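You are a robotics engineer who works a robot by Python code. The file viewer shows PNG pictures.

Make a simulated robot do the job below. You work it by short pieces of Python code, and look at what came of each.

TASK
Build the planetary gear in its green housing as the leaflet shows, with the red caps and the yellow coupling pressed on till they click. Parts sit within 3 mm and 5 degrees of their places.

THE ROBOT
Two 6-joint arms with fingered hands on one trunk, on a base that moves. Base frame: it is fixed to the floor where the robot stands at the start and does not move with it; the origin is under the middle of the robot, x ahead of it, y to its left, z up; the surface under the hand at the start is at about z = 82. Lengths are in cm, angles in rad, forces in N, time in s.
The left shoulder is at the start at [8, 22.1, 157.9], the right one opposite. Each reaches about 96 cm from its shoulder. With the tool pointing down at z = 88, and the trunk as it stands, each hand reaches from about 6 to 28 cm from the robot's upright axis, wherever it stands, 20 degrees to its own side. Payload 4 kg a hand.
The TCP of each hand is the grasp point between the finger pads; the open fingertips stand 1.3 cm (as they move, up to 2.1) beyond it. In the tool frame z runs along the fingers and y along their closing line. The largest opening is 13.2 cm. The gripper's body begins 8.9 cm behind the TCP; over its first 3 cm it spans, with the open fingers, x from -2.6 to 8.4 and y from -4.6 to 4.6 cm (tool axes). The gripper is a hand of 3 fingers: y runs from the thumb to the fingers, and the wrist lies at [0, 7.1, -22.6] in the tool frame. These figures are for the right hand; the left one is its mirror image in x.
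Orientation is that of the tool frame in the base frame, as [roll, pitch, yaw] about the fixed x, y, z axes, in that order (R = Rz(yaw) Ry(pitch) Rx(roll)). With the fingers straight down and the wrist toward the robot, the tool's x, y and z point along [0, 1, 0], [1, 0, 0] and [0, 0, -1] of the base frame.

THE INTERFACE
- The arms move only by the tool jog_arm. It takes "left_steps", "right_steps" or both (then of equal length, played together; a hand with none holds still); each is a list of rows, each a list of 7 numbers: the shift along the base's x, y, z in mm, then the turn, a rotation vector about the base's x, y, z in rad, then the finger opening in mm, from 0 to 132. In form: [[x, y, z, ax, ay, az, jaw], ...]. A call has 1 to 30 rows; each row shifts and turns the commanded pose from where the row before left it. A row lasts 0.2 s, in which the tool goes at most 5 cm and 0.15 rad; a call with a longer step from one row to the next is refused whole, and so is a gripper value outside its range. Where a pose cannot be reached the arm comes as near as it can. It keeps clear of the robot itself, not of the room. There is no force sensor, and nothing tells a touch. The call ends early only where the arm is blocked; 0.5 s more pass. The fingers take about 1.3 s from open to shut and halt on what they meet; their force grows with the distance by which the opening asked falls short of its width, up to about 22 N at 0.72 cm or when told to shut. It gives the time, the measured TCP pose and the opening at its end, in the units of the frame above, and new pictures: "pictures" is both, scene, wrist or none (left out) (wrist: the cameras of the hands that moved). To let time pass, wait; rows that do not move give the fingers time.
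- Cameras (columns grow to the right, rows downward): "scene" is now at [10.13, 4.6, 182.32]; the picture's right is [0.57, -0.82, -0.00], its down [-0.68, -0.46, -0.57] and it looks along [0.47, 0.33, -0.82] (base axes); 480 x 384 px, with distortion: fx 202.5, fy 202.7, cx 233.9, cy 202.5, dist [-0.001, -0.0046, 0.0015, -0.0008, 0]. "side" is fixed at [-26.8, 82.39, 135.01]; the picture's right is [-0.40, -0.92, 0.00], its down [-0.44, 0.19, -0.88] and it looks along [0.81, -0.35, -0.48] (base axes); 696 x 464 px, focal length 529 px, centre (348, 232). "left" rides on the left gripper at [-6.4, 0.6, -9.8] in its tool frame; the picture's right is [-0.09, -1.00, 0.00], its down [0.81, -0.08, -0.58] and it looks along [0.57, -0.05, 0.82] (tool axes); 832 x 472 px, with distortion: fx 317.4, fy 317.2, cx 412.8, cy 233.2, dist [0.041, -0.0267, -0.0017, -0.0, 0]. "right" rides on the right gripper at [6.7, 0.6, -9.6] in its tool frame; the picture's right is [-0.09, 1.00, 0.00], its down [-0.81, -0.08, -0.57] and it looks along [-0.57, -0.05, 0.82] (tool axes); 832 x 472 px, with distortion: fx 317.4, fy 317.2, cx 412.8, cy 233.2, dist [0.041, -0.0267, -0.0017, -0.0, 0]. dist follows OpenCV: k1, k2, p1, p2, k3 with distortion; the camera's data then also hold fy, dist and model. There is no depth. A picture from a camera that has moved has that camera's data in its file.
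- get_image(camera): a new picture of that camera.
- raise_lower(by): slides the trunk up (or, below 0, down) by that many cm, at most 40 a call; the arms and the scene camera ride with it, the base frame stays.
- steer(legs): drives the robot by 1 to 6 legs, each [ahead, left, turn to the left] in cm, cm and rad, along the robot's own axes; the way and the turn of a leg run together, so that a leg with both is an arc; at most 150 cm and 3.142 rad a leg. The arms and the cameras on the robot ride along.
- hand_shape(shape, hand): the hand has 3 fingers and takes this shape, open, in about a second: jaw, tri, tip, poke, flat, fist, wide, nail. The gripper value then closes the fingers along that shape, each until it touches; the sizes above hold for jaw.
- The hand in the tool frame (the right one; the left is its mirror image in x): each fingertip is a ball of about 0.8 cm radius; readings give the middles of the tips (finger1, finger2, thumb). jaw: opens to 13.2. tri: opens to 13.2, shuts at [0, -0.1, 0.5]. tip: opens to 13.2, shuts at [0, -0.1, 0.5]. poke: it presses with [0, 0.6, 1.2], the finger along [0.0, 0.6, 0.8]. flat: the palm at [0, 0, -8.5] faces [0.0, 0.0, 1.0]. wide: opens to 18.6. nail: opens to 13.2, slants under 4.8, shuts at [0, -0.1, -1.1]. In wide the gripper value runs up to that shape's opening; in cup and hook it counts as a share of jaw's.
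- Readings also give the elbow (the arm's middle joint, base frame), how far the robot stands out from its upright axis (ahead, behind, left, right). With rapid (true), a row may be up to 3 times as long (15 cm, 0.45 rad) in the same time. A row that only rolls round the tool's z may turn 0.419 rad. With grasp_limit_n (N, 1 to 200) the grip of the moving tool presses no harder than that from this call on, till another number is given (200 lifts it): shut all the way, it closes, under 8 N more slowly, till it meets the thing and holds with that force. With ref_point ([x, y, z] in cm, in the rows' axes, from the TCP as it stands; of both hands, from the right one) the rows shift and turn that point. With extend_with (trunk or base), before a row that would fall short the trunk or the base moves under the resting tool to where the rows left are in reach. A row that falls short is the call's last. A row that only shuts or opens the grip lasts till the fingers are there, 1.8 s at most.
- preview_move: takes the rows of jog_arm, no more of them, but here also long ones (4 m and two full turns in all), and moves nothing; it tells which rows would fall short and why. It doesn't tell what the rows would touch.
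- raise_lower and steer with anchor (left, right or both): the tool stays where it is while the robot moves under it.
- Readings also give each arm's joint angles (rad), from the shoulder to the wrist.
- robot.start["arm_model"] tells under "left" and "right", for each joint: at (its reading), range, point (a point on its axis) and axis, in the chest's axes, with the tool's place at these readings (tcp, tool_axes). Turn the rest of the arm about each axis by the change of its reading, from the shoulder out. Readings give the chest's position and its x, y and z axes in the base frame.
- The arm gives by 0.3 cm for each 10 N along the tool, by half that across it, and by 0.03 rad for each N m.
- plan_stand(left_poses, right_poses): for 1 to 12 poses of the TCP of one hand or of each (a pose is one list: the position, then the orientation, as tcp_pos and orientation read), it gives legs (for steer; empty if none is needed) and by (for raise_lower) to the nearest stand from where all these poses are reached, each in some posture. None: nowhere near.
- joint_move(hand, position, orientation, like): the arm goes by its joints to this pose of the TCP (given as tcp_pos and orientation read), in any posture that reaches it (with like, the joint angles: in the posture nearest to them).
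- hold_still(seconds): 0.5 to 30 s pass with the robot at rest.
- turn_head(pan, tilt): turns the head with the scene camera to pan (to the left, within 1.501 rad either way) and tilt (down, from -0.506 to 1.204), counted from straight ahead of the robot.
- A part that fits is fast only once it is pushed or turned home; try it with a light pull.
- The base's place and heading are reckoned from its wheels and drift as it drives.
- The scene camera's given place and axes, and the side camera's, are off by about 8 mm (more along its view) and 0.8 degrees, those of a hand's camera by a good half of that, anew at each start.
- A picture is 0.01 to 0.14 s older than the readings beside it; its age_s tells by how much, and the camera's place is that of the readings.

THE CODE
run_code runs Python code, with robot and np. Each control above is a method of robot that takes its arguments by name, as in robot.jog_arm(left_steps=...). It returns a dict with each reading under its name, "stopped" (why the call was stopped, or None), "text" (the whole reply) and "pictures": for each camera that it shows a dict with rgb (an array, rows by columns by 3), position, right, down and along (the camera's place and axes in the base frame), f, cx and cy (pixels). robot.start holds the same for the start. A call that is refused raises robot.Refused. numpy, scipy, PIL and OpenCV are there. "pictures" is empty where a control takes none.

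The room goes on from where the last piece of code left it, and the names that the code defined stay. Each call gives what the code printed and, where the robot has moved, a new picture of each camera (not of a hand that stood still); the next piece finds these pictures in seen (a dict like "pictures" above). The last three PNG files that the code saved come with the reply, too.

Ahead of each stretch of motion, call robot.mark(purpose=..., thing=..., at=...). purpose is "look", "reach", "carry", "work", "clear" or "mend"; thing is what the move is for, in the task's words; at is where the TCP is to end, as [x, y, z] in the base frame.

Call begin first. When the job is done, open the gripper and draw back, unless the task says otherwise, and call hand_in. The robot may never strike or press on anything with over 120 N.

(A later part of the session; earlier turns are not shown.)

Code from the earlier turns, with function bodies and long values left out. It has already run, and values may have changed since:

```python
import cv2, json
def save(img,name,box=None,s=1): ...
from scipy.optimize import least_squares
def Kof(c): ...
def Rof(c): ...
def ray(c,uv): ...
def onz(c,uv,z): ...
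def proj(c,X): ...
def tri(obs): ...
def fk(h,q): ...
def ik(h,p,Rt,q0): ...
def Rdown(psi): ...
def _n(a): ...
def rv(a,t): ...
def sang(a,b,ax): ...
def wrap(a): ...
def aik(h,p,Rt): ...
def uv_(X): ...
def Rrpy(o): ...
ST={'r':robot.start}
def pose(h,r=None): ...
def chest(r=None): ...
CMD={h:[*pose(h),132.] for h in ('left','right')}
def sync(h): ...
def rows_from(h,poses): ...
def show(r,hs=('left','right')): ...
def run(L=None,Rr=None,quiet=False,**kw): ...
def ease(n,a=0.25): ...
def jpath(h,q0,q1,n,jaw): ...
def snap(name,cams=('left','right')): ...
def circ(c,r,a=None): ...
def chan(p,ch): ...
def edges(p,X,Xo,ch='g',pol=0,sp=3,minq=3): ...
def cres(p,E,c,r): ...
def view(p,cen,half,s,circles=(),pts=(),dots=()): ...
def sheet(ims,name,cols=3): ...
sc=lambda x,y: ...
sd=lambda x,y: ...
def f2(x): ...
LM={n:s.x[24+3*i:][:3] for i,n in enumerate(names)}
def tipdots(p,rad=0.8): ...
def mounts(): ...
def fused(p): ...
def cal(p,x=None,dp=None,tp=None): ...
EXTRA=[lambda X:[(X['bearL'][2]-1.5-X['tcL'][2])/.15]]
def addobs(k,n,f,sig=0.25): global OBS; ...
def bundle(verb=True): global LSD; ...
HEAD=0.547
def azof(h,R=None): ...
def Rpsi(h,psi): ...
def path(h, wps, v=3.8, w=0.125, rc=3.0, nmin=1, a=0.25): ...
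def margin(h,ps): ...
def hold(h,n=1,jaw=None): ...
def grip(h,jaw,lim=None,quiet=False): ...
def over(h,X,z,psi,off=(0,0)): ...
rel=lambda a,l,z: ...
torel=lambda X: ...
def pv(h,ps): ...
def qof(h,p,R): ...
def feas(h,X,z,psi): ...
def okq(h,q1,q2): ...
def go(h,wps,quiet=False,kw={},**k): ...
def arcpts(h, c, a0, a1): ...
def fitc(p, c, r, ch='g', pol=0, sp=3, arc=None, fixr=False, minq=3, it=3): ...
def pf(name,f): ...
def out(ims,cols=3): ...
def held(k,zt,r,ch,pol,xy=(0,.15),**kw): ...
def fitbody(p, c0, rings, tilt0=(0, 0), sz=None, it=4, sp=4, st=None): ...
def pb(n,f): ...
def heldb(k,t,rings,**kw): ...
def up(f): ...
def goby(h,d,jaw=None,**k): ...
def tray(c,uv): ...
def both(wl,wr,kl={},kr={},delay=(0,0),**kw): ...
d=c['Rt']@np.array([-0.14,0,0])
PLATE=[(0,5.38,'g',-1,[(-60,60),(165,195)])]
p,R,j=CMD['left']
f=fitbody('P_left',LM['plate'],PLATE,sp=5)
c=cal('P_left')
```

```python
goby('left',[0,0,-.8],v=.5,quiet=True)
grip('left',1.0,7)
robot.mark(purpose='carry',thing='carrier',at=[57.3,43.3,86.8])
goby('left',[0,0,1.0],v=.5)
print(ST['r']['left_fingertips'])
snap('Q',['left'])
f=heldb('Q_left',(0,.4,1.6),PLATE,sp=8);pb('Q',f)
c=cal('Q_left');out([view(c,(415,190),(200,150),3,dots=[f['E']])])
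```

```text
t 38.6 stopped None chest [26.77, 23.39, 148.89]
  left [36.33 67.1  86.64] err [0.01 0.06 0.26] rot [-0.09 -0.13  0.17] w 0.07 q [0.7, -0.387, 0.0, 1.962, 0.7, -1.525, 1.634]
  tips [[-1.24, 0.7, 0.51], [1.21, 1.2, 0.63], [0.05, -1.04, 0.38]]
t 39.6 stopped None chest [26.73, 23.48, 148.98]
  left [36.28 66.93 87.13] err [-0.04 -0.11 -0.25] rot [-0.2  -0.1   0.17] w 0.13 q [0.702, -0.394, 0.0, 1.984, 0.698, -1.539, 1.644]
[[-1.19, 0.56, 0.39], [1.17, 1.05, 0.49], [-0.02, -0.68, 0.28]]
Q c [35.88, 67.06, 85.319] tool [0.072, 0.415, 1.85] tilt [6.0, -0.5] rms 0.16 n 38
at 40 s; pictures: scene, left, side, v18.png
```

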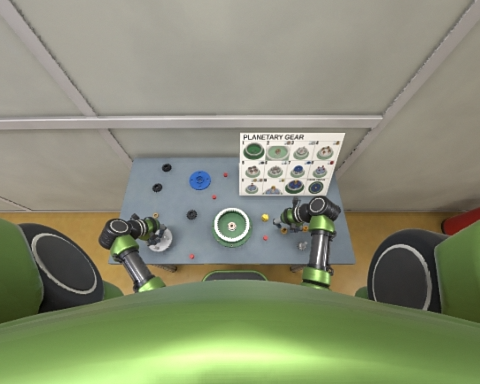

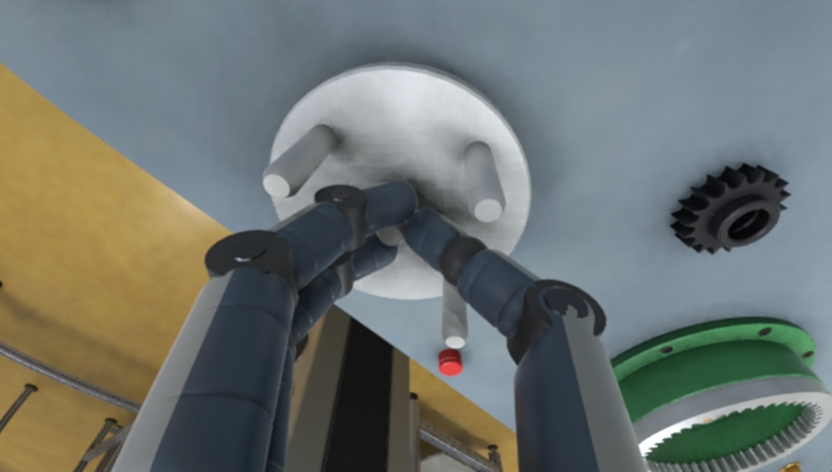

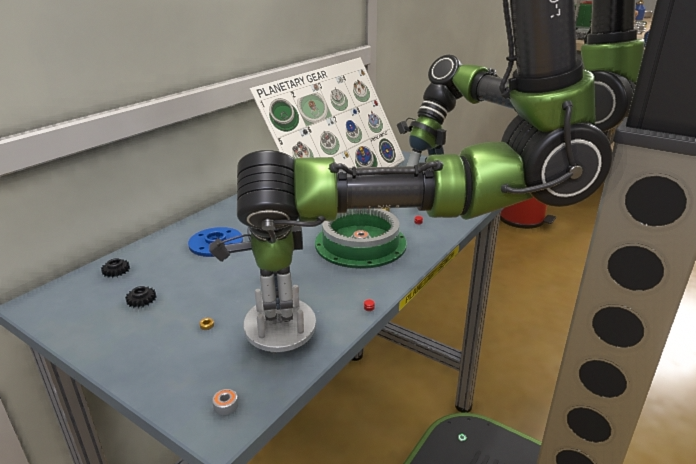

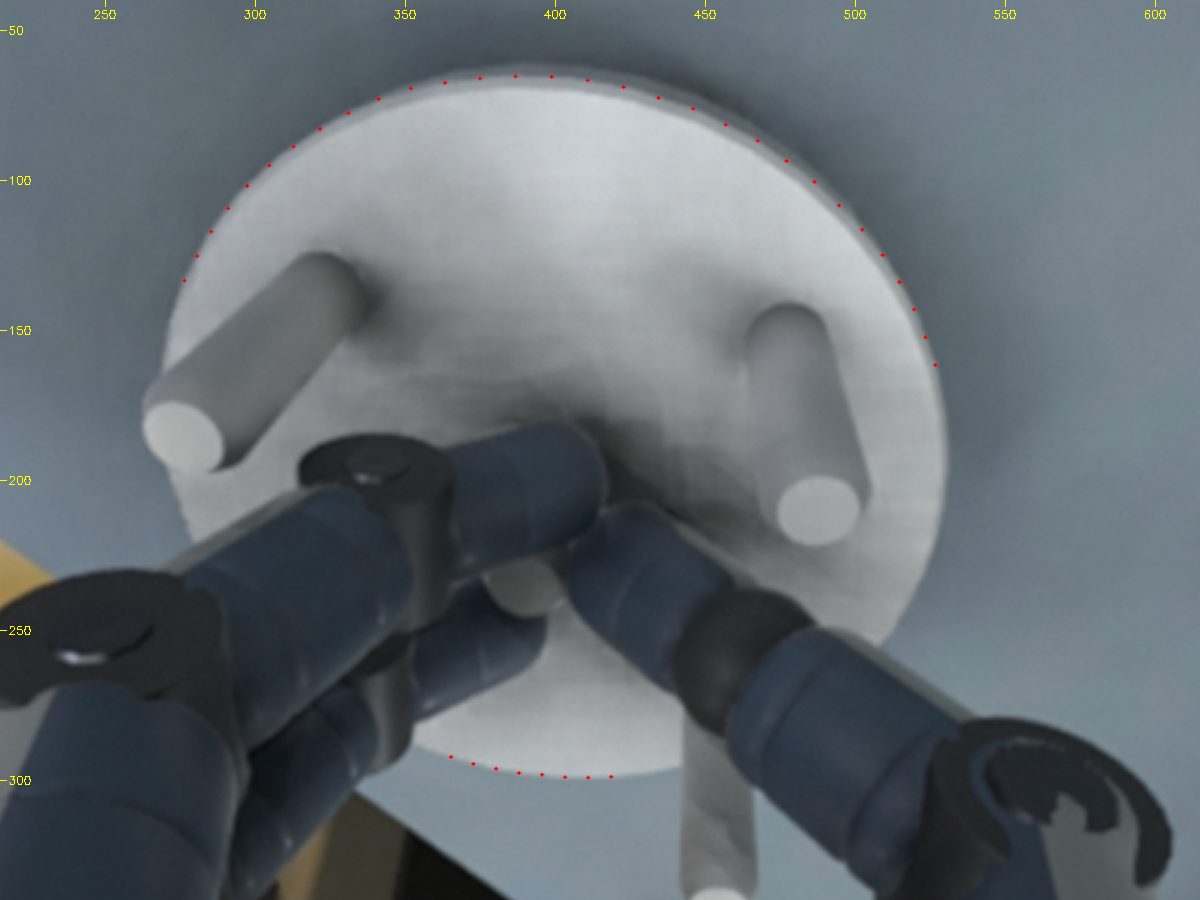

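```python
p,R,j=CMD['left']
d=R@np.array([0,-.32,0])
run(L=[(p+d*.5,R,j),(p+d,R,j),(p+d+[0,0,.15],R,j),(p+d+[0,0,.3],R,j)])
print(ST['r']['left_fingertips'])
snap('R',['left'])
f=heldb('R_left',(0,.55,1.9),PLATE,sp=8);pb('R',f)
c=cal('R_left');out([view(c,(415,190),(200,150),3,dots=[f['E']])])
```

```text
t 40.8 stopped None chest [26.74, 23.49, 148.98]
  left [36.43 66.8  87.57] err [-0.2  -0.16 -0.11] rot [-0.09 -0.13  0.17] w 0.02 q [0.691, -0.393, 0.0, 1.995, 0.698, -1.541, 1.656]
[[-1.19, 0.56, 0.39], [1.17, 1.05, 0.49], [-0.02, -0.68, 0.28]]
R c [35.927, 67.043, 85.642] tool [0.065, 0.542, 1.95] tilt [3.5, -0.1] rms 0.23 n 38
at 41 s; pictures: scene, left, side, v19.png
```

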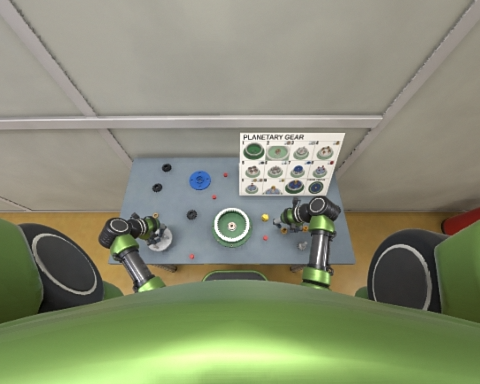

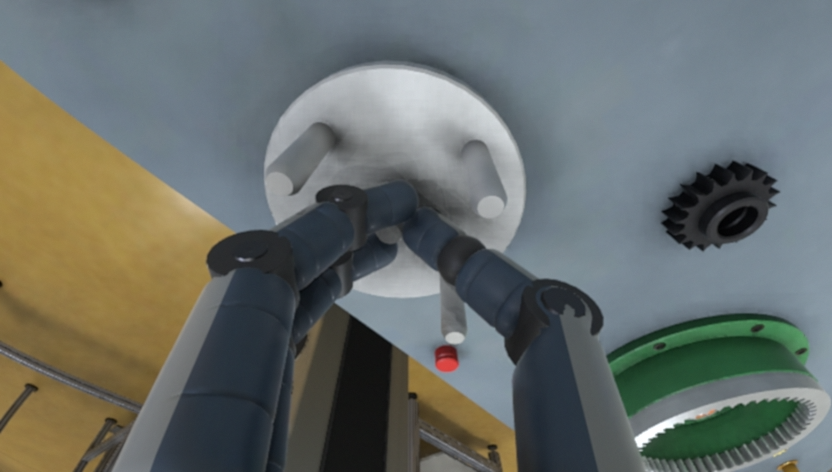

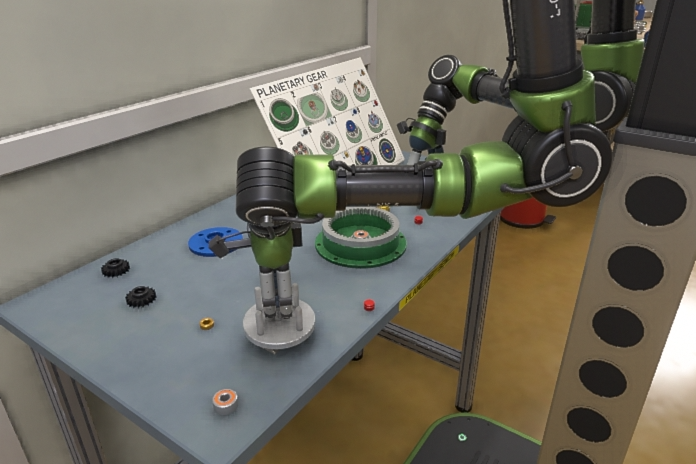

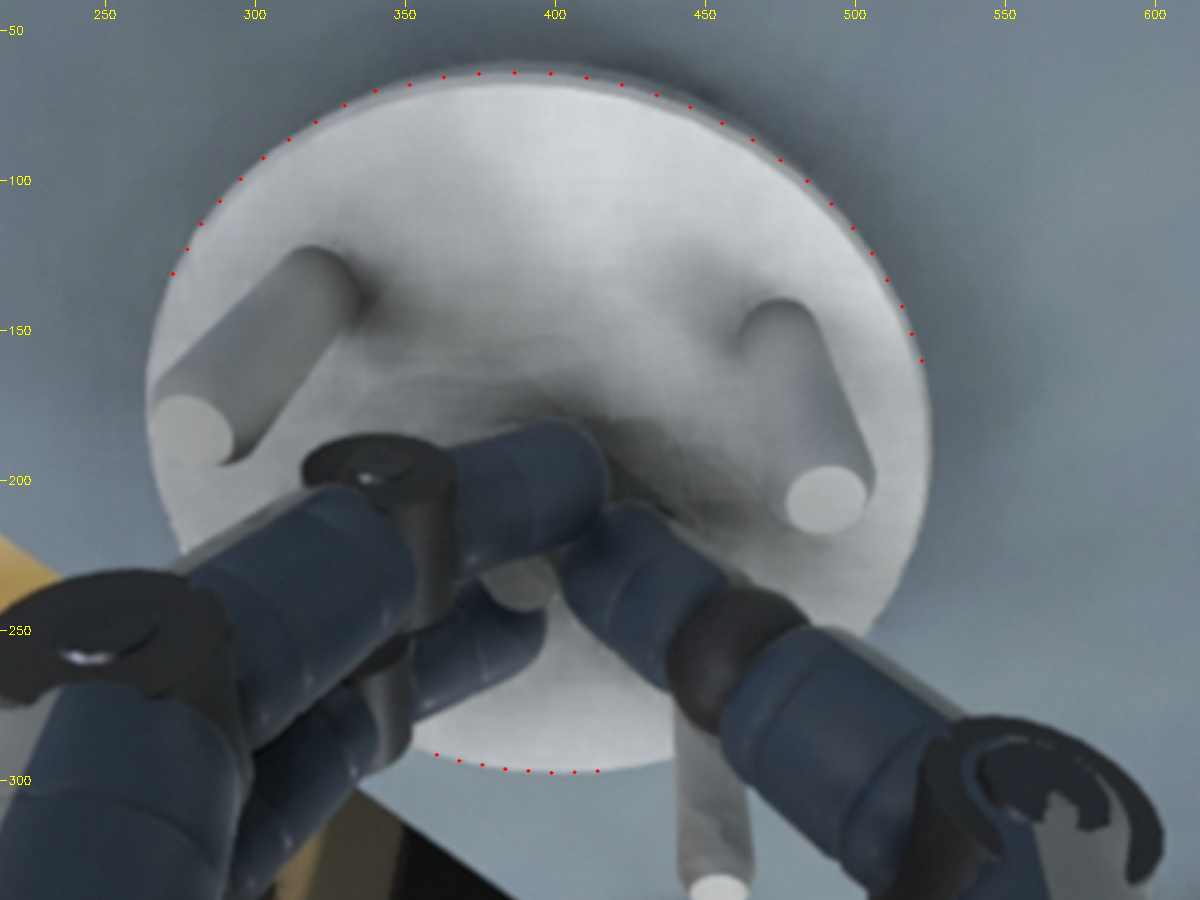

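```python
p,R,j=CMD['left']
d=R@np.array([0,-.12,0])
run(L=[(p+d*min(1,(i+1)/2)+[0,0,.08*(i+1)],R,j) for i in range(6)])
print(ST['r']['left_fingertips'])
snap('S',['left'])
f=heldb('S_left',f['t'],PLATE,sp=6);pb('S',f)
out([view(k,(400,230),(60,50),6) for k in('Q_left','R_left','S_left')]+[view('M_right',(20,260),(60,50),6)],2)
```

```text
t 42.2 stopped None chest [26.74, 23.46, 148.99]
  left [36.64 66.82 88.03] err [-0.11 -0.11 -0.13] rot [-0.09 -0.13  0.17] w 0.0 q [0.682, -0.394, 0.0, 2.012, 0.696, -1.546, 1.674]
[[-1.2, 0.41, 0.38], [1.25, 0.47, 0.42], [-0.03, -0.41, 0.09]]
S c [36.065, 67.103, 84.381] tool [-0.046, 0.668, 3.64] tilt [3.6, -10.1] rms 0.64 n 29
at 42 s; pictures: scene, left, side, v20.png
```

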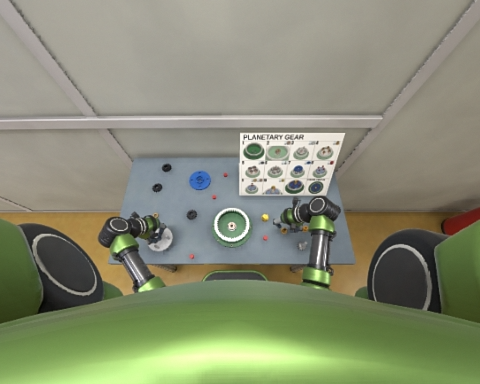

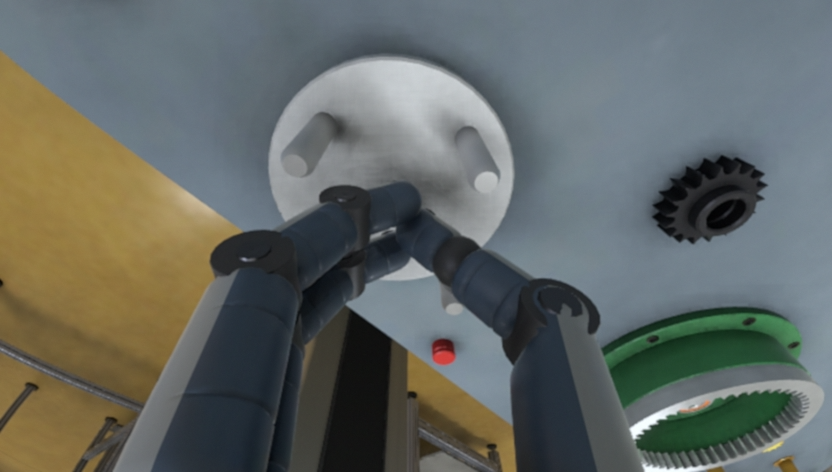

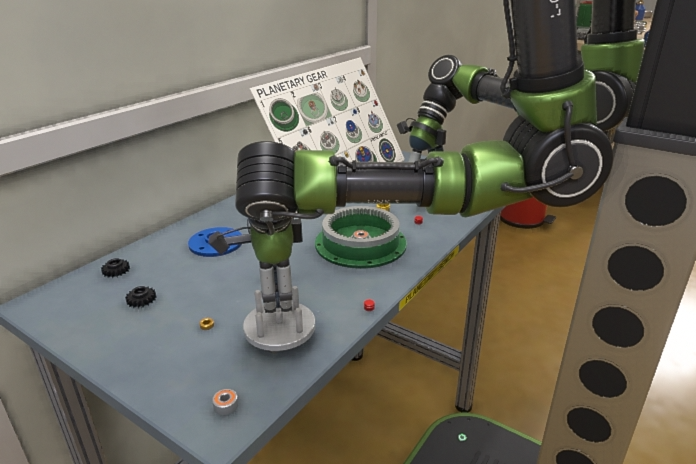

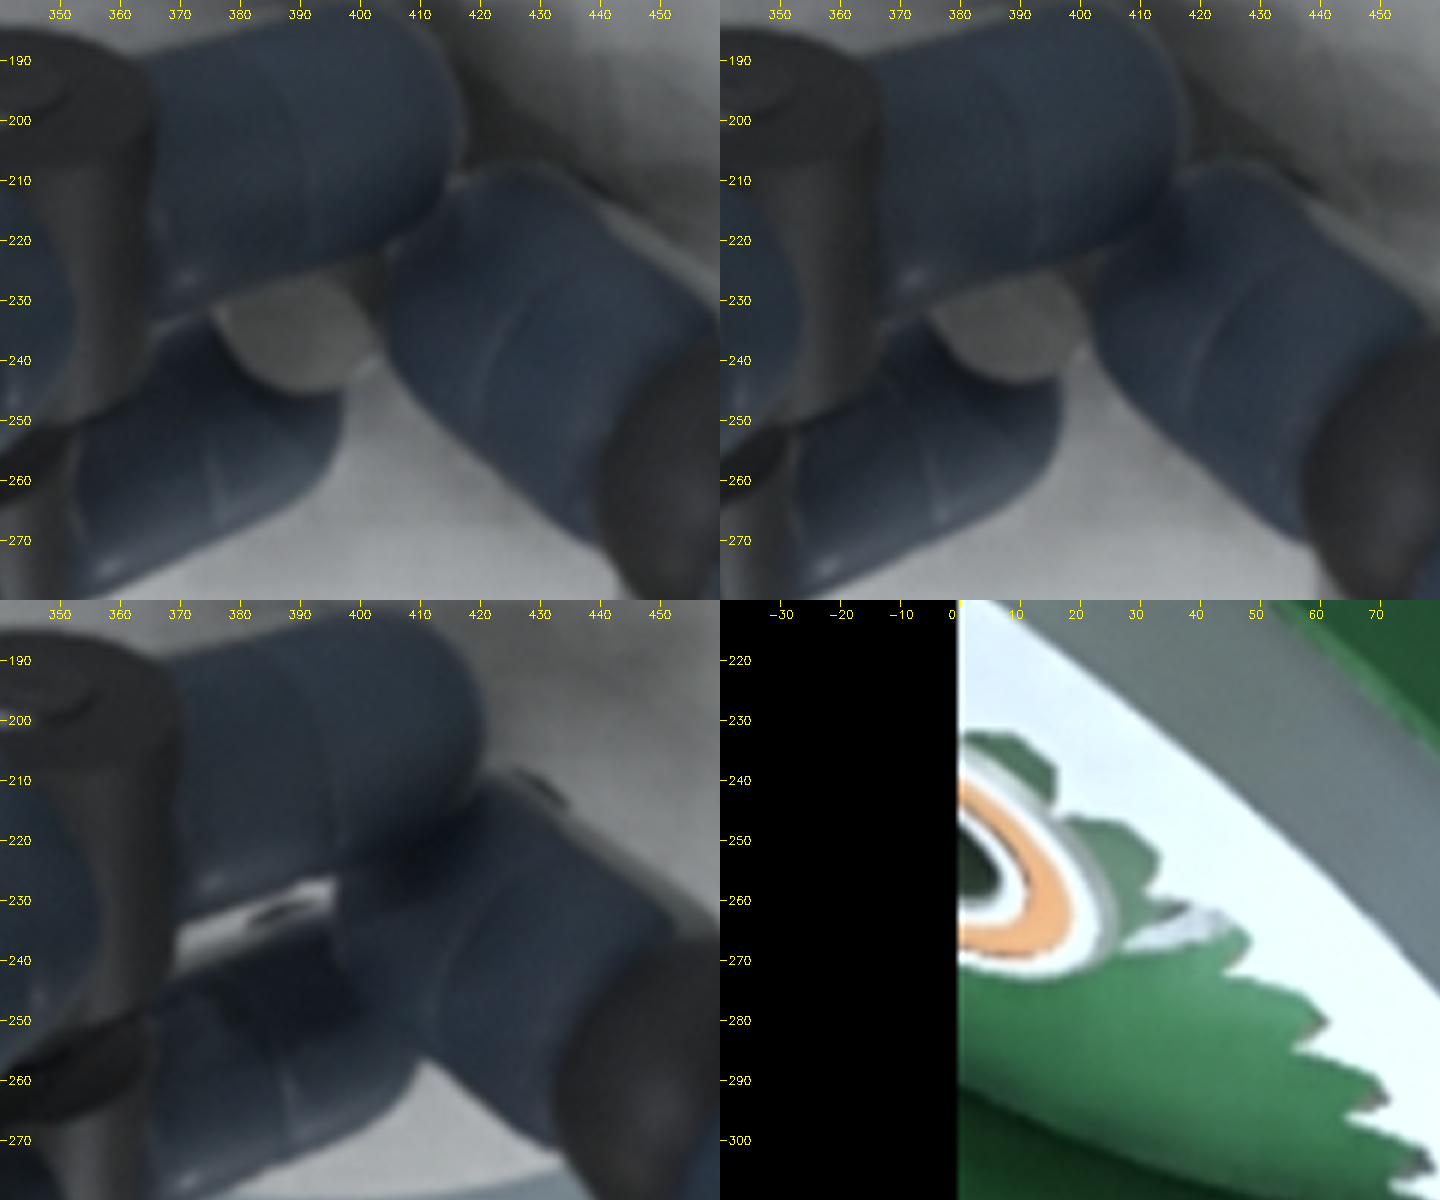

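```python
PSC=96.1;OFFC=(-0.6,-0.03)
robot.mark(purpose='mend',thing='carrier',at=list(over('left',LM['plate'],88.35,PSC,OFFC)))
for z in (88.4,91.3,94): print([round(qof('left',over('left',LM['plate'],z,ps_,OFFC),Rpsi('left',ps_))[1],2) for ps_ in (96,105,115)])
CMD['left'][0]=CMD['left'][0]+np.array([-0.03,-0.12,-0.09])   # mean offset of the readings
p=CMD['left'][0]
go('left',[(np.r_[p[:2],91.4],None,40),(over('left',LM['plate'],91.5,PSC,OFFC),PSC,102)],v=1.5,rc=.3)
snap('T',['left'])
PL2=[(0,5.38,'g',-1,[(-100,100),(160,200)])]
f=fitbody('T_left',LM['plate'],PL2,sp=5,st=.01);pb('T',f)
c=cal('T_left');out([view(c,(415,190),(230,150),3,[(LM[n],.35) for n in('p1','p2','p3','p4')],dots=[f['E']]+tipdots(c))])
```

```text
[np.float64(0.02), np.float64(0.1), np.float64(0.21)]
[np.float64(-0.05), np.float64(0.04), np.float64(0.15)]
[np.float64(-0.11), np.float64(-0.02), np.float64(0.09)]
Traceback (most recent call last):
  File "code47", line 7, in <module>
    go('left',[(np.r_[p[:2],91.4],None,40),(over('left',LM['plate'],91.5,PSC,OFFC),PSC,102)],v=1.5,rc=.3)
    ~~^^^^^^^^^^^^^^^^^^^^^^^^^^^^^^^^^^^^^^^^^^^^^^^^^^^^^^^^^^^^^^^^^^^^^^^^^^^^^^^^^^^^^^^^^^^^^^^^^^^
  File "code22", line 3, in go
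    ps=path(h,wps,**k);m=margin(h,ps);assert m>0.02,('margin',m)
                                             ^^^^^^
AssertionError: ('margin', np.float64(-0.05577100937418589))
at 42 s; pictures: none, as the robot has not moved
```

```python
p0=pose('left')[0];c0=chest()[0]
r=robot.raise_lower(by=7,anchor='right');ST['r']=r;print(r['text'])
CMD['left'][0]=CMD['left'][0]+[0,0,7.]
show(r)
for z in (88.4,91.3,94): print([round(qof('left',over('left',LM['plate'],z,ps_,OFFC),Rpsi('left',ps_))[1],2) for ps_ in (96,105,115)])
go('left',[(over('left',LM['plate'],91.6,PSC,OFFC),PSC,102)],v=1.5)
snap('T',['left'])
PL2=[(0,5.38,'g',-1,[(-100,100),(160,200)])]
f=fitbody('T_left',LM['plate'],PL2,sp=5,st=.01);pb('T',f)
c=cal('T_left');out([view(c,(415,190),(230,150),3,[(LM[n],.35) for n in('p1','p2','p3','p4')],dots=[f['E']]+tipdots(c))])
```

```text
time: 43.8
left_tcp_pos: [36.75, 66.89, 94.96]
left_orientation: [-3.139, -0.001, -1.815]
left_width: 0.0
left_shape: jaw
left_fingertips: [[-1.2, 0.41, 0.38], [1.25, 0.47, 0.42], [-0.03, -0.41, 0.09]]
left_joint angles: [0.681, -0.394, 0.0, 2.011, 0.696, -1.545, 1.674]
left_elbow: [17.96, 36.26, 120.2]
right_tcp_pos: [67.73, 22.95, 87.27]
right_orientation: [3.141, 0.001, 0.378]
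right_width: 3.58
right_shape: jaw
right_fingertips: [[1.17, 2.5, 0.52], [-1.19, 2.54, 0.48], [0.01, -2.64, 0.36]]
right_joint angles: [0.264, -0.284, 0.0, 1.7, 0.695, -1.51, 1.403]
right_elbow: [38.62, 7.18, 118.97]
trunk travel left (down, up): [-81.2, 2.8]
robot x, y, heading: [26.31, 23.63, 0.547]
stands out: [43.5, 29.0, 43.5, 35.3]
chest position: [26.73, 23.54, 155.94]
chest axes: [[0.8523, 0.5231, -0.0008], [-0.5231, 0.8523, 0.0], [0.0006, 0.0004, 1.0]]
head pan, tilt: [0.0, 1.15]
t 43.8 stopped None chest [26.73, 23.54, 155.94]
  left [36.75 66.89 94.96] err [ 0.03  0.08 -0.11] rot [-0.09 -0.13  0.17] w 0.0 q [0.681, -0.394, 0.0, 2.011, 0.696, -1.545, 1.674]
  right [67.73 22.95 87.27] err [-0.01  0.21  0.07] rot [-0.05  0.04  0.32] w 3.58 q [0.264, -0.284, 0.0, 1.7, 0.695, -1.51, 1.403]
[np.float64(0.18), np.float64(0.26), np.float64(0.37)]
[np.float64(0.11), np.float64(0.2), np.float64(0.3)]
[np.float64(0.05), np.float64(0.14), np.float64(0.24)]
t 45.6 stopped None chest [26.73, 23.55, 155.92]
  left [35.55 66.73 91.69] err [0.05 0.08 0.09] rot [-0.01 -0.23  0.01] w 9.86 q [0.682, -0.281, 0.0, 1.827, 0.611, -1.908, 1.091]
T c [36.045, 67.035, 85.008] tool [-0.468, -0.136, 6.695] tilt [-0.7, -1.1] rms 0.40 n 54
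at 46 s; pictures: scene, left, side, v21.png
```

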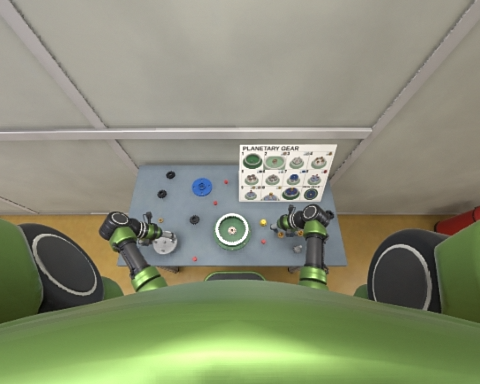

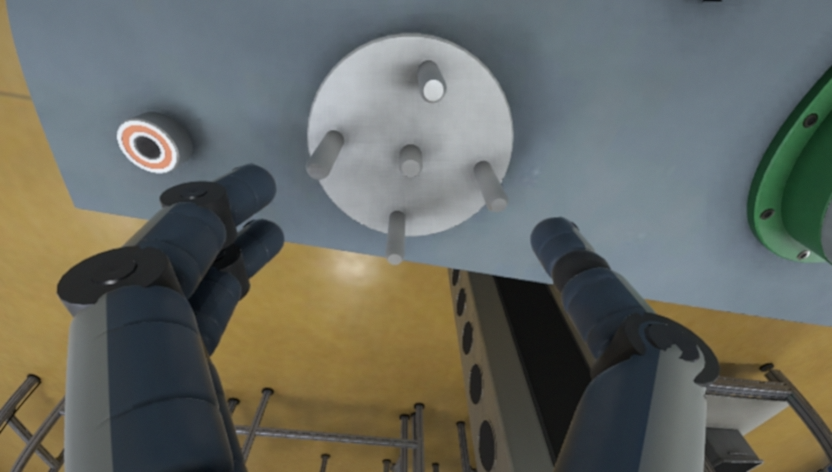

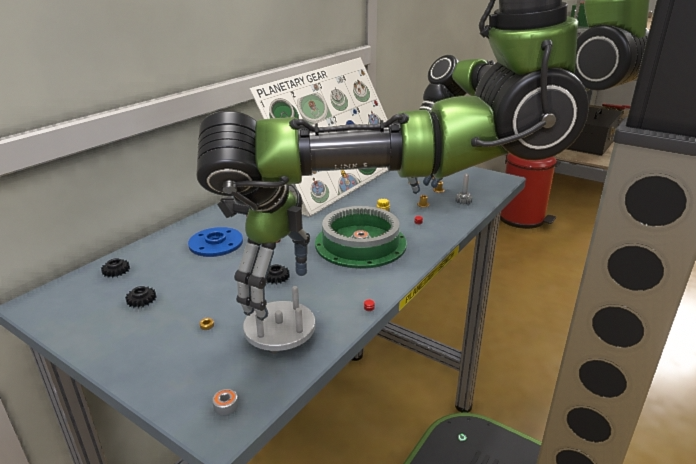

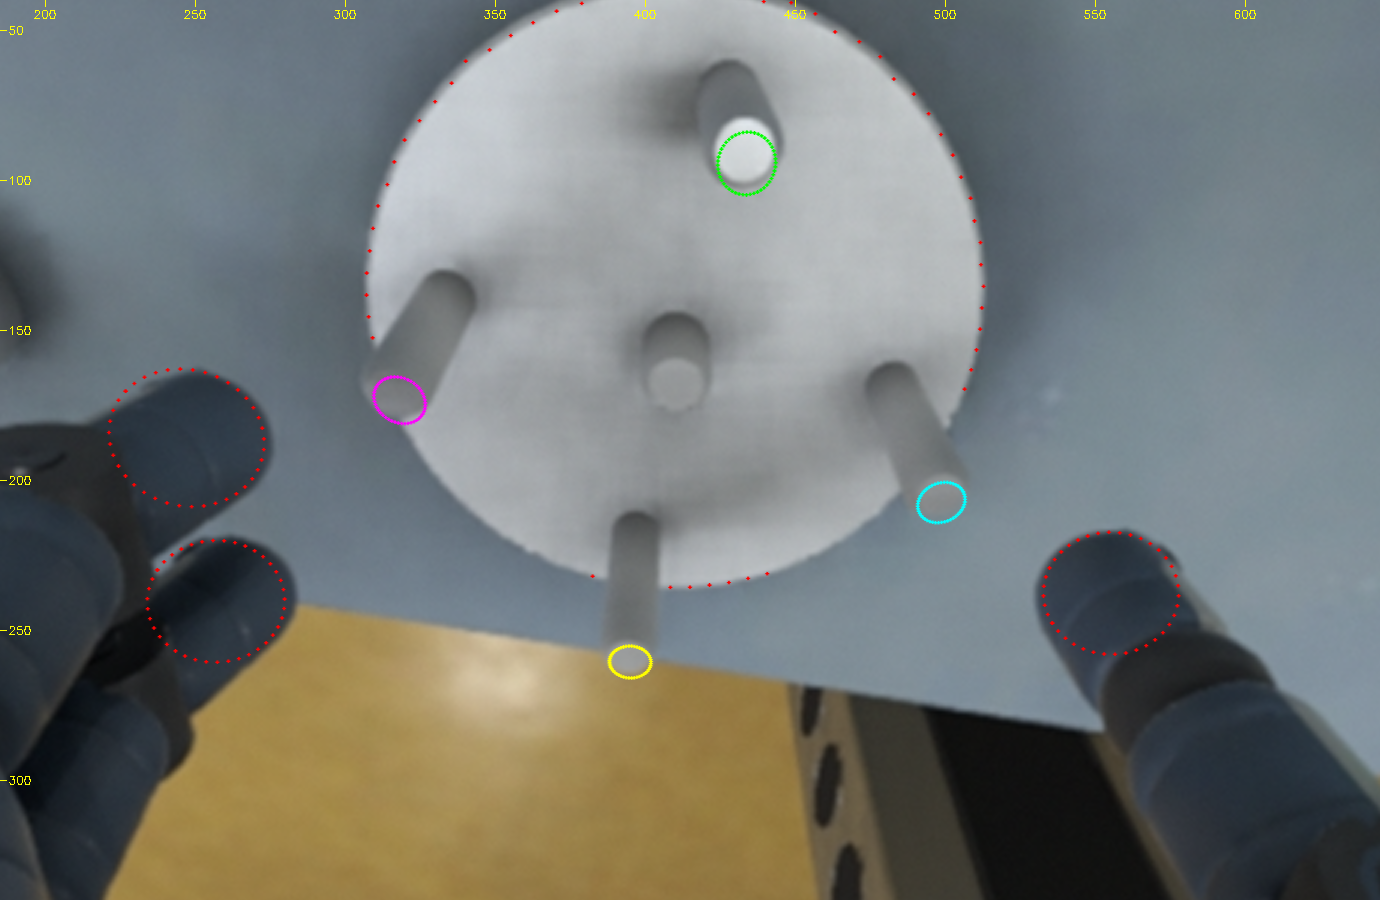

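```python
e=fitc('T_left',LM['bearL'],1.286,'rb',-1,sp=4);pf('bearL',e);print(LM['bearL']);addobs('T_left','bearL',e,.25)
LM['plate2']=LM['plate'].copy();addobs('T_left','plate2',f,.3);EXTRA.append(lambda X:(X['plate2']-X['plate'])/np.array([.06,.06,.03]))
bundle()
c=cal('T_left');f=fitbody('T_left',LM['plate'],PL2,sp=3,st=.003);pb('T',f)
zp=f['c'][2]+4.02
pp={}
for n,uv in (('p1',(317,172)),('p2',(433,89.5)),('p3',(498.5,206)),('p4',(394.7,260.5)),):
    X=onz(c,uv,zp);pp[n]=c['Rt'].T@(X-c['tcp']);print(n,X,pp[n])
print(c['Rt'].T@(onz(c,(410,167.5),f['c'][2]+1.83)-c['tcp']))
print(np.degrees(np.arctan2(*(pp['p1']-pp['p3'])[:2])),np.degrees(np.arctan2(*(pp['p2']-pp['p4'])[:2])),c['tips'],c['tcp'],CMD['left'][0])
```

```text
bearL [25.672, 77.854, 83.423] r 1.274 n 88/88 rms 0.12
[25.72 77.73 83.42]
left [-0.   -0.47 -0.22] [ 0.01 -0.6  -0.11] +- [0.06 0.06 0.11] [0.15 0.12 0.12]
right [-0.3   0.86 -0.02] [-0.09  0.18  0.14] +- [0.06 0.05 0.1 ] [0.11 0.1  0.09]
side [-0.8  -0.08 -0.3 ] [ 0.23 -0.12 -0.37] +- [0.23 0.28 0.29] [0.15 0.13 0.17]
scene [0.03 0.49 0.61] [ 0.24  0.   -0.51] +- [0.43 0.48 0.26] [0.3  0.26 0.17]
rms 0.4777428932089736
T c [36.057, 67.009, 84.931] tool [-0.485, -0.148, 6.761] tilt [-0.0, -0.1] rms 0.50 n 54
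p1 [33.96 70.41 88.95] [-0.91  3.82  2.74]
p2 [39.5  69.13 88.95] [-4.52 -0.57  2.75]
p3 [38.1  63.53 88.95] [ 0.   -4.16  2.75]
p4 [32.54 64.86 88.95] [3.6  0.29 2.73]
[-0.53 -0.11  4.93]
-6.499111522557481 -96.01747953117452 [[-1.15  5.72  0.6 ]
 [ 1.19  5.78  0.52]
 [-0.06 -5.84  0.45]] [35.56 66.83 91.69] [35.5  66.65 91.6 ]
at 46 s; pictures: none, as the robot has not moved
```

```python
d=c['Rt']@np.array([0.09,-0.13,0]);p=CMD['left'][0]
go('left',[(p+d+[0,0,-.7],None,None),(p+d+[0,0,-3.25],None,None)],v=1.5)
grip('left',81,14)
robot.mark(purpose='carry',thing='carrier',at=[57.3,43.3,88.9])
goby('left',[0,0,1.0],v=.5)
print(ST['r']['left_fingertips'])
snap('U',['left'])
PL3=[(0,5.38,'g',-1,[(-70,80),(125,165),(195,235)])]
f=heldb('U_left',(-.55,0,3.5),PL3,sp=8);pb('U',f)
c=cal('U_left');out([view(c,(415,190),(230,150),3,dots=[f['E']]+tipdots(c))])
```

```text
t 46.8 stopped None chest [26.74, 23.58, 155.92]
  left [35.46 66.5  88.27] err [-0.05  0.01 -0.08] rot [ 0.04 -0.11  0.12] w 9.92 q [0.679, -0.269, 0.0, 1.721, 0.593, -1.831, 1.04]
t 48.3 stopped None chest [26.76, 23.53, 155.92]
  left [35.42 66.3  88.35] err [-0.09 -0.19  0.  ] rot [ 0.04 -0.11  0.01] w 7.9 q [0.679, -0.271, 0.0, 1.721, 0.593, -1.831, 1.04]
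  tips [[-1.31, 5.15, 0.55], [1.13, 4.17, 0.52], [-0.01, -4.87, 0.41]]
t 49.5 stopped None chest [26.73, 23.57, 155.92]
  left [35.44 66.49 89.3 ] err [-0.07  0.   -0.05] rot [ 0.04 -0.11  0.01] w 8.17 q [0.679, -0.276, 0.0, 1.756, 0.599, -1.855, 1.056]
[[-1.31, 5.15, 0.55], [1.19, 4.6, 0.59], [-0.06, -5.04, 0.47]]
U c [35.989, 67.113, 84.759] tool [-0.716, 0.036, 4.575] tilt [-1.7, -6.0] rms 0.41 n 37
at 50 s; pictures: scene, left, side, v22.png
```

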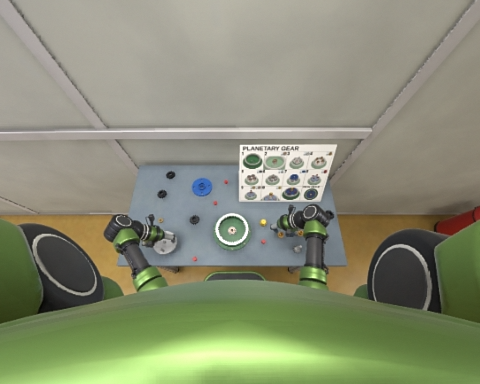

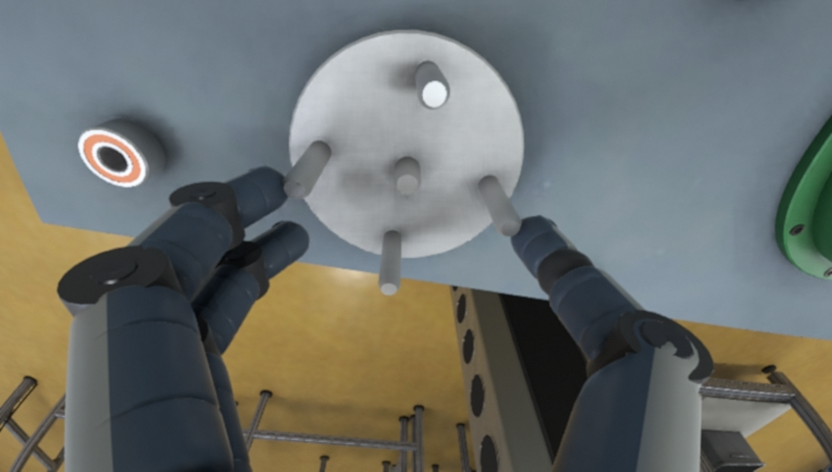

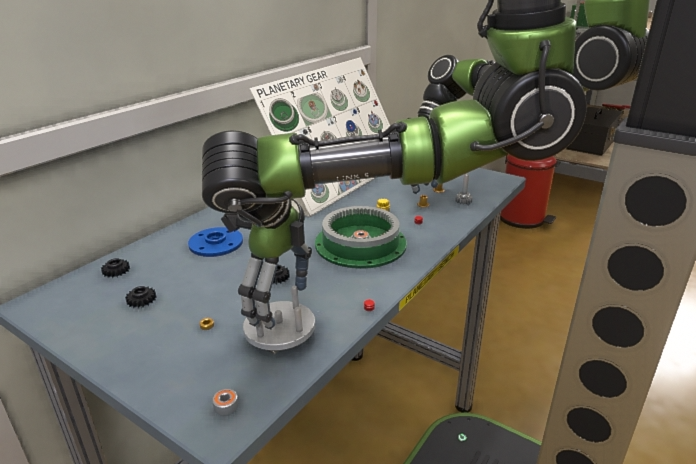

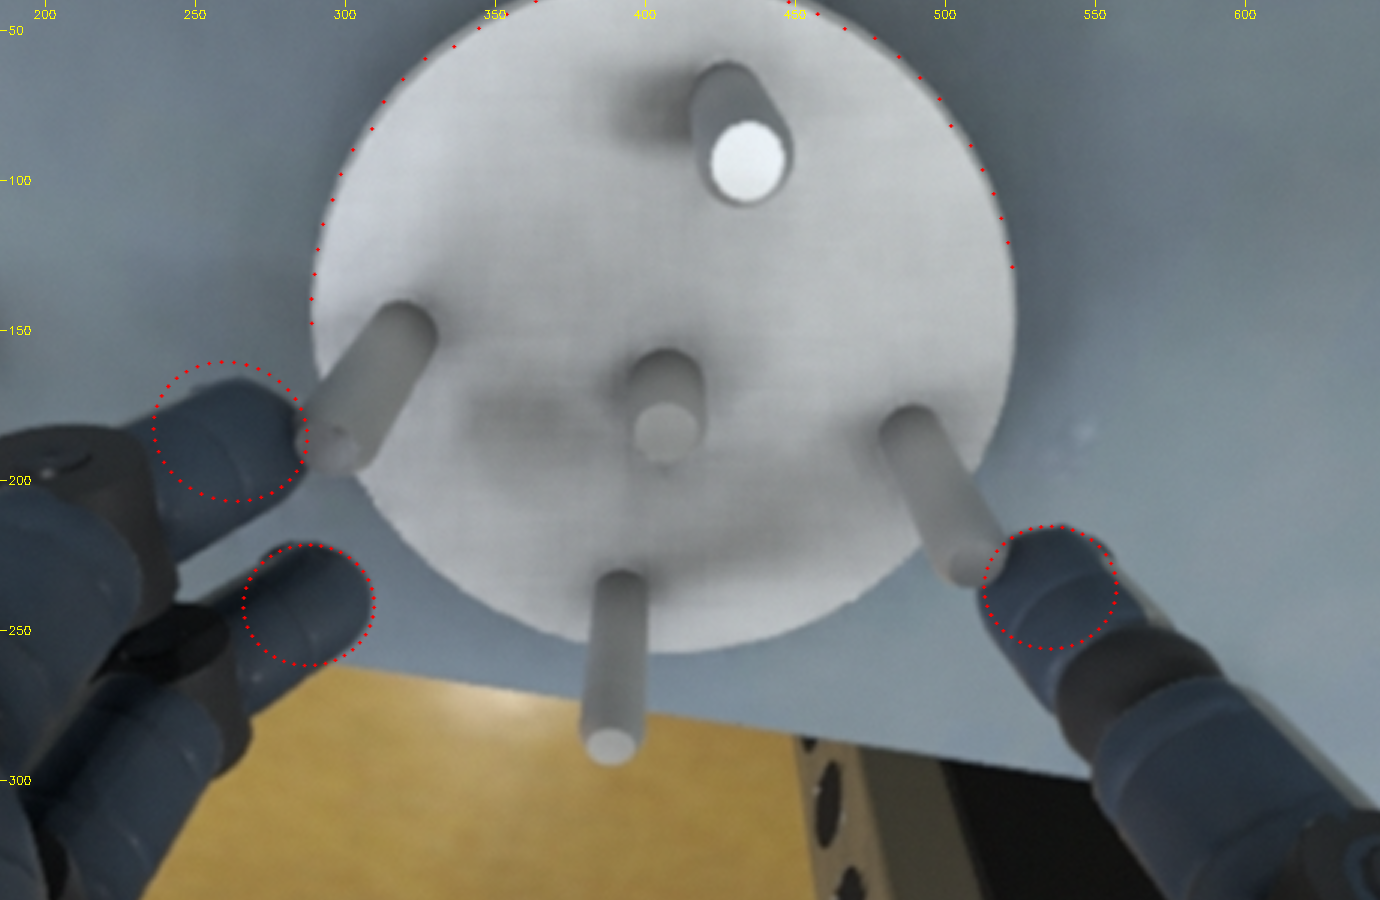

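```python
def fitpins(c,d,x0):
    # d: index -> pixel of pin top (0..3 at az0+90*i, 'c' centre); x: plate centre, tilt, yaw
    def pos(x,i):
        l=np.array([0,0,1.83]) if i=='c' else np.array([4*np.cos(x[5]+i*np.pi/2),4*np.sin(x[5]+i*np.pi/2),4.02])
        return x[:3]+cv2.Rodrigues(np.r_[x[3:5],0.])[0]@l
    s=least_squares(lambda x:np.concatenate([proj(c,pos(x,i))-uv for i,uv in d.items()]),x0);return s.x,s.fun
x,e=fitpins(c,{0:(434.5,93.5),1:(296,190),2:(388.5,288.5),3:(509,229),'c':(406.7,184)},np.r_[LM['plate'],0,0,HEAD])
print(x[:3],np.degrees(x[3:5]),np.degrees(x[5]-HEAD),e,c['Rt'].T@(x[:3]-c['tcp']))
f=fitbody(c,x[:3],PL3,tilt0=x[3:5],sp=3);pb('U',f)
out([view(c,(415,150),(150,150),3,dots=[f['E']])])
```

```text
[35.97 67.11 84.91] [-0.92  1.6 ] -0.5196780452671921 [-0.    0.96 -0.85 -0.8   0.12  0.04  0.48 -0.91  0.4   0.57] [-0.7   0.05  4.43]
U c [35.957, 67.087, 84.997] tool [-0.675, 0.034, 4.337] tilt [-0.6, -0.7] rms 0.43 n 56
at 50 s; pictures: v23.png
```

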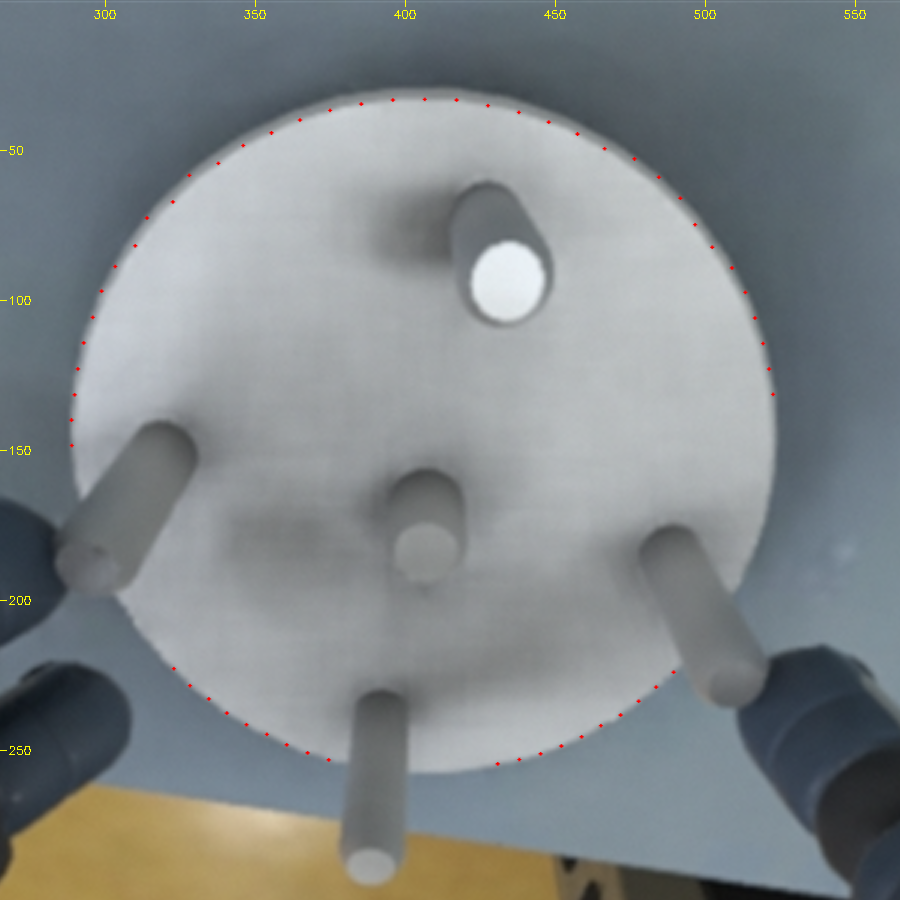

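```python
p,R,j=CMD['left'];d=R@np.array([-.1,0.03,0])
robot.mark(purpose='mend',thing='carrier',at=list(p+d-[0,0,1.1]))
run(L=[(p+d*.5+[0,0,-.2],R,91),(p+d+[0,0,-.65],R,91),(p+d+[0,0,-1.1],R,91)],quiet=True)
grip('left',0,12)
robot.mark(purpose='carry',thing='carrier',at=[57.3,43.3,88.9])
goby('left',[0,0,1.0],v=.4)
print(ST['r']['left_fingertips'])
snap('V',['left'])
c=cal('V_left');out([view(c,(415,170),(230,170),3,dots=tipdots(c))])
```

```text
t 51.7 stopped None chest [26.74, 23.57, 155.92]
  left [35.59 66.62 88.22] err [ 0.02  0.05 -0.03] rot [ 0.04 -0.11  0.12] w 7.91 q [0.675, -0.265, 0.0, 1.716, 0.595, -1.826, 1.044]
  tips [[-1.21, 5.39, 0.43], [1.17, 4.06, 0.52], [-0.05, -5.18, 0.32]]
t 52.9 stopped None chest [26.75, 23.57, 155.92]
  left [35.57 66.53 89.22] err [-0.   -0.04 -0.03] rot [ 0.04 -0.11  0.01] w 7.11 q [0.675, -0.271, 0.0, 1.751, 0.6, -1.85, 1.059]
[[-1.21, 5.39, 0.43], [1.22, 2.28, 0.51], [-0.05, -5.18, 0.32]]
at 53 s; pictures: scene, left, side, v24.png
```

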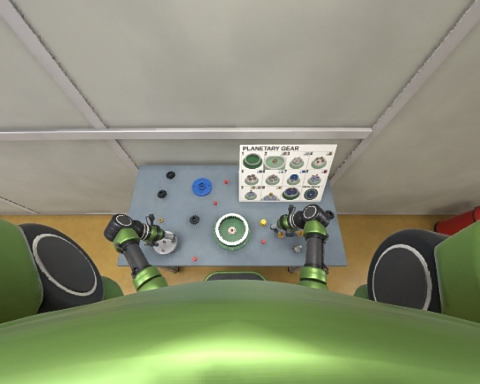

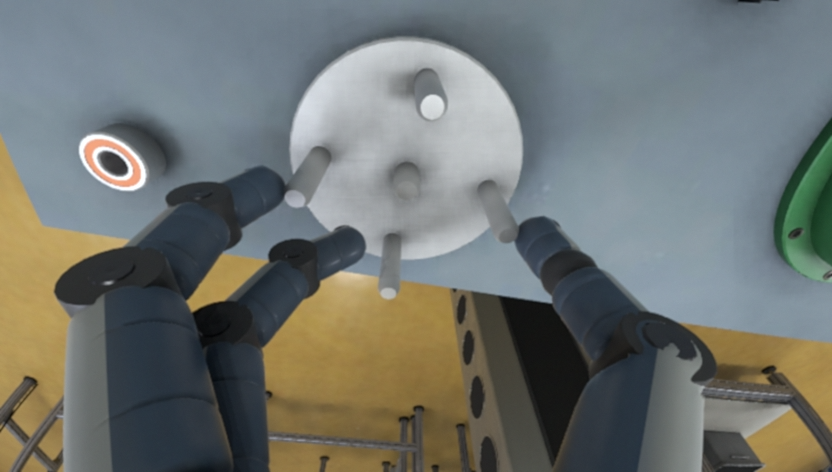

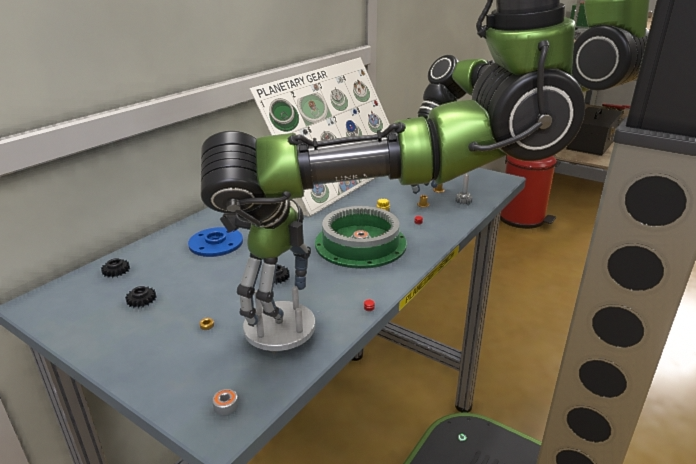

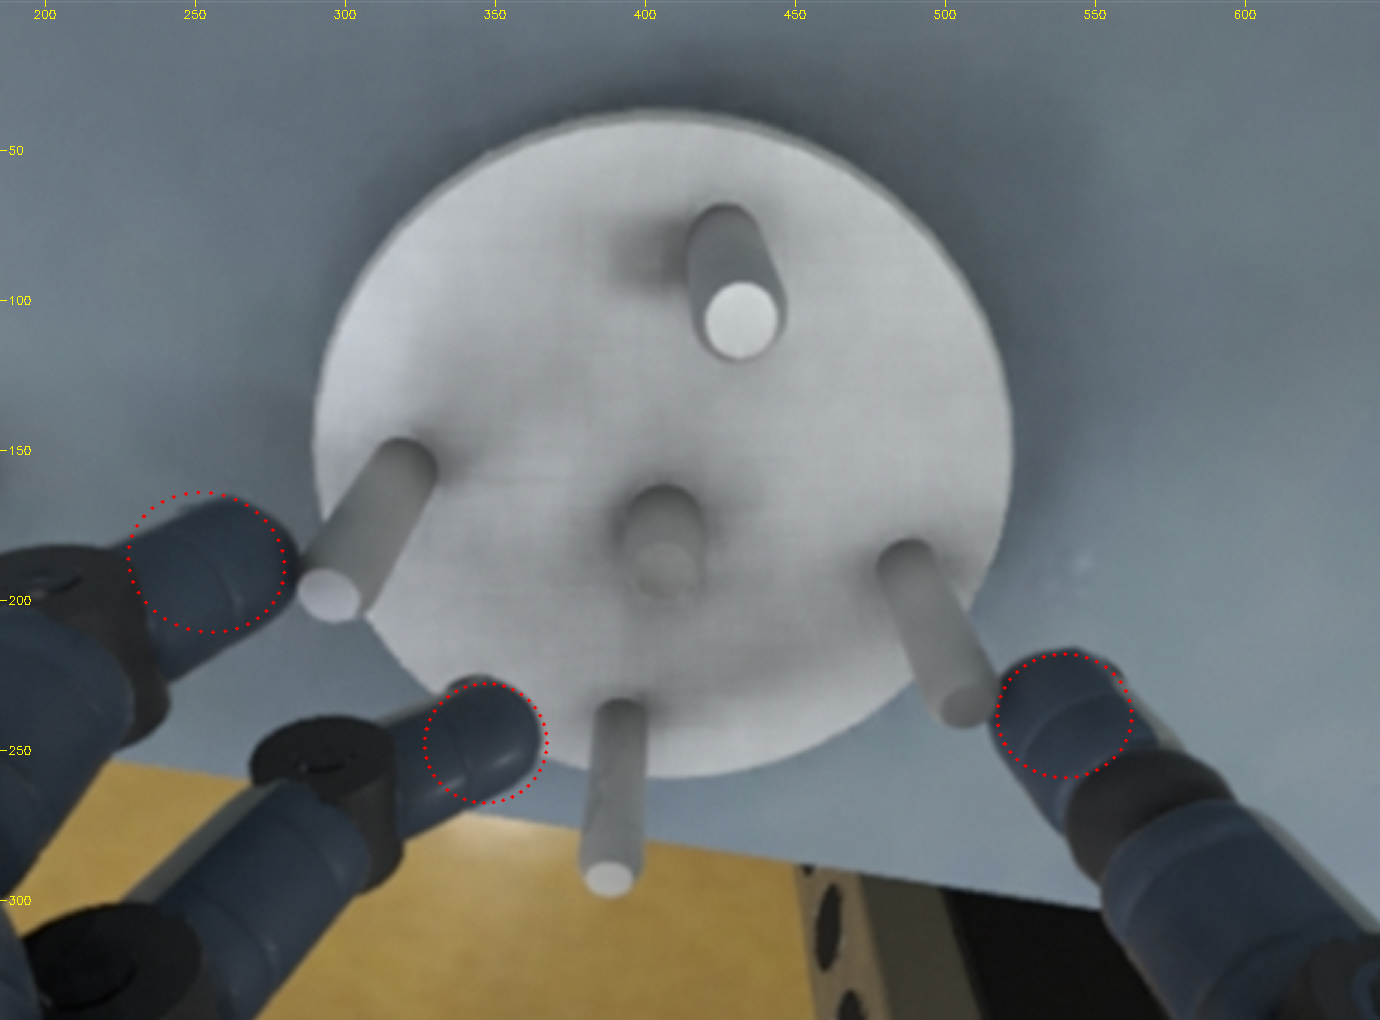

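```python
snap('W',['left'])
out([view('W_left',(415,200),(200,120),2.5)])
print(robot.preview_move(left_steps=[[0,0,0,0,0,0,0]])['text'])
```

```text
every row is in reach
left fingertips at the last pose, as now bent (base frame): [[33.3, 71.6, 88.8], [33.2, 67.7, 88.8], [38.7, 62.5, 88.9]]
at 53 s; pictures: scene, side, v25.png
```

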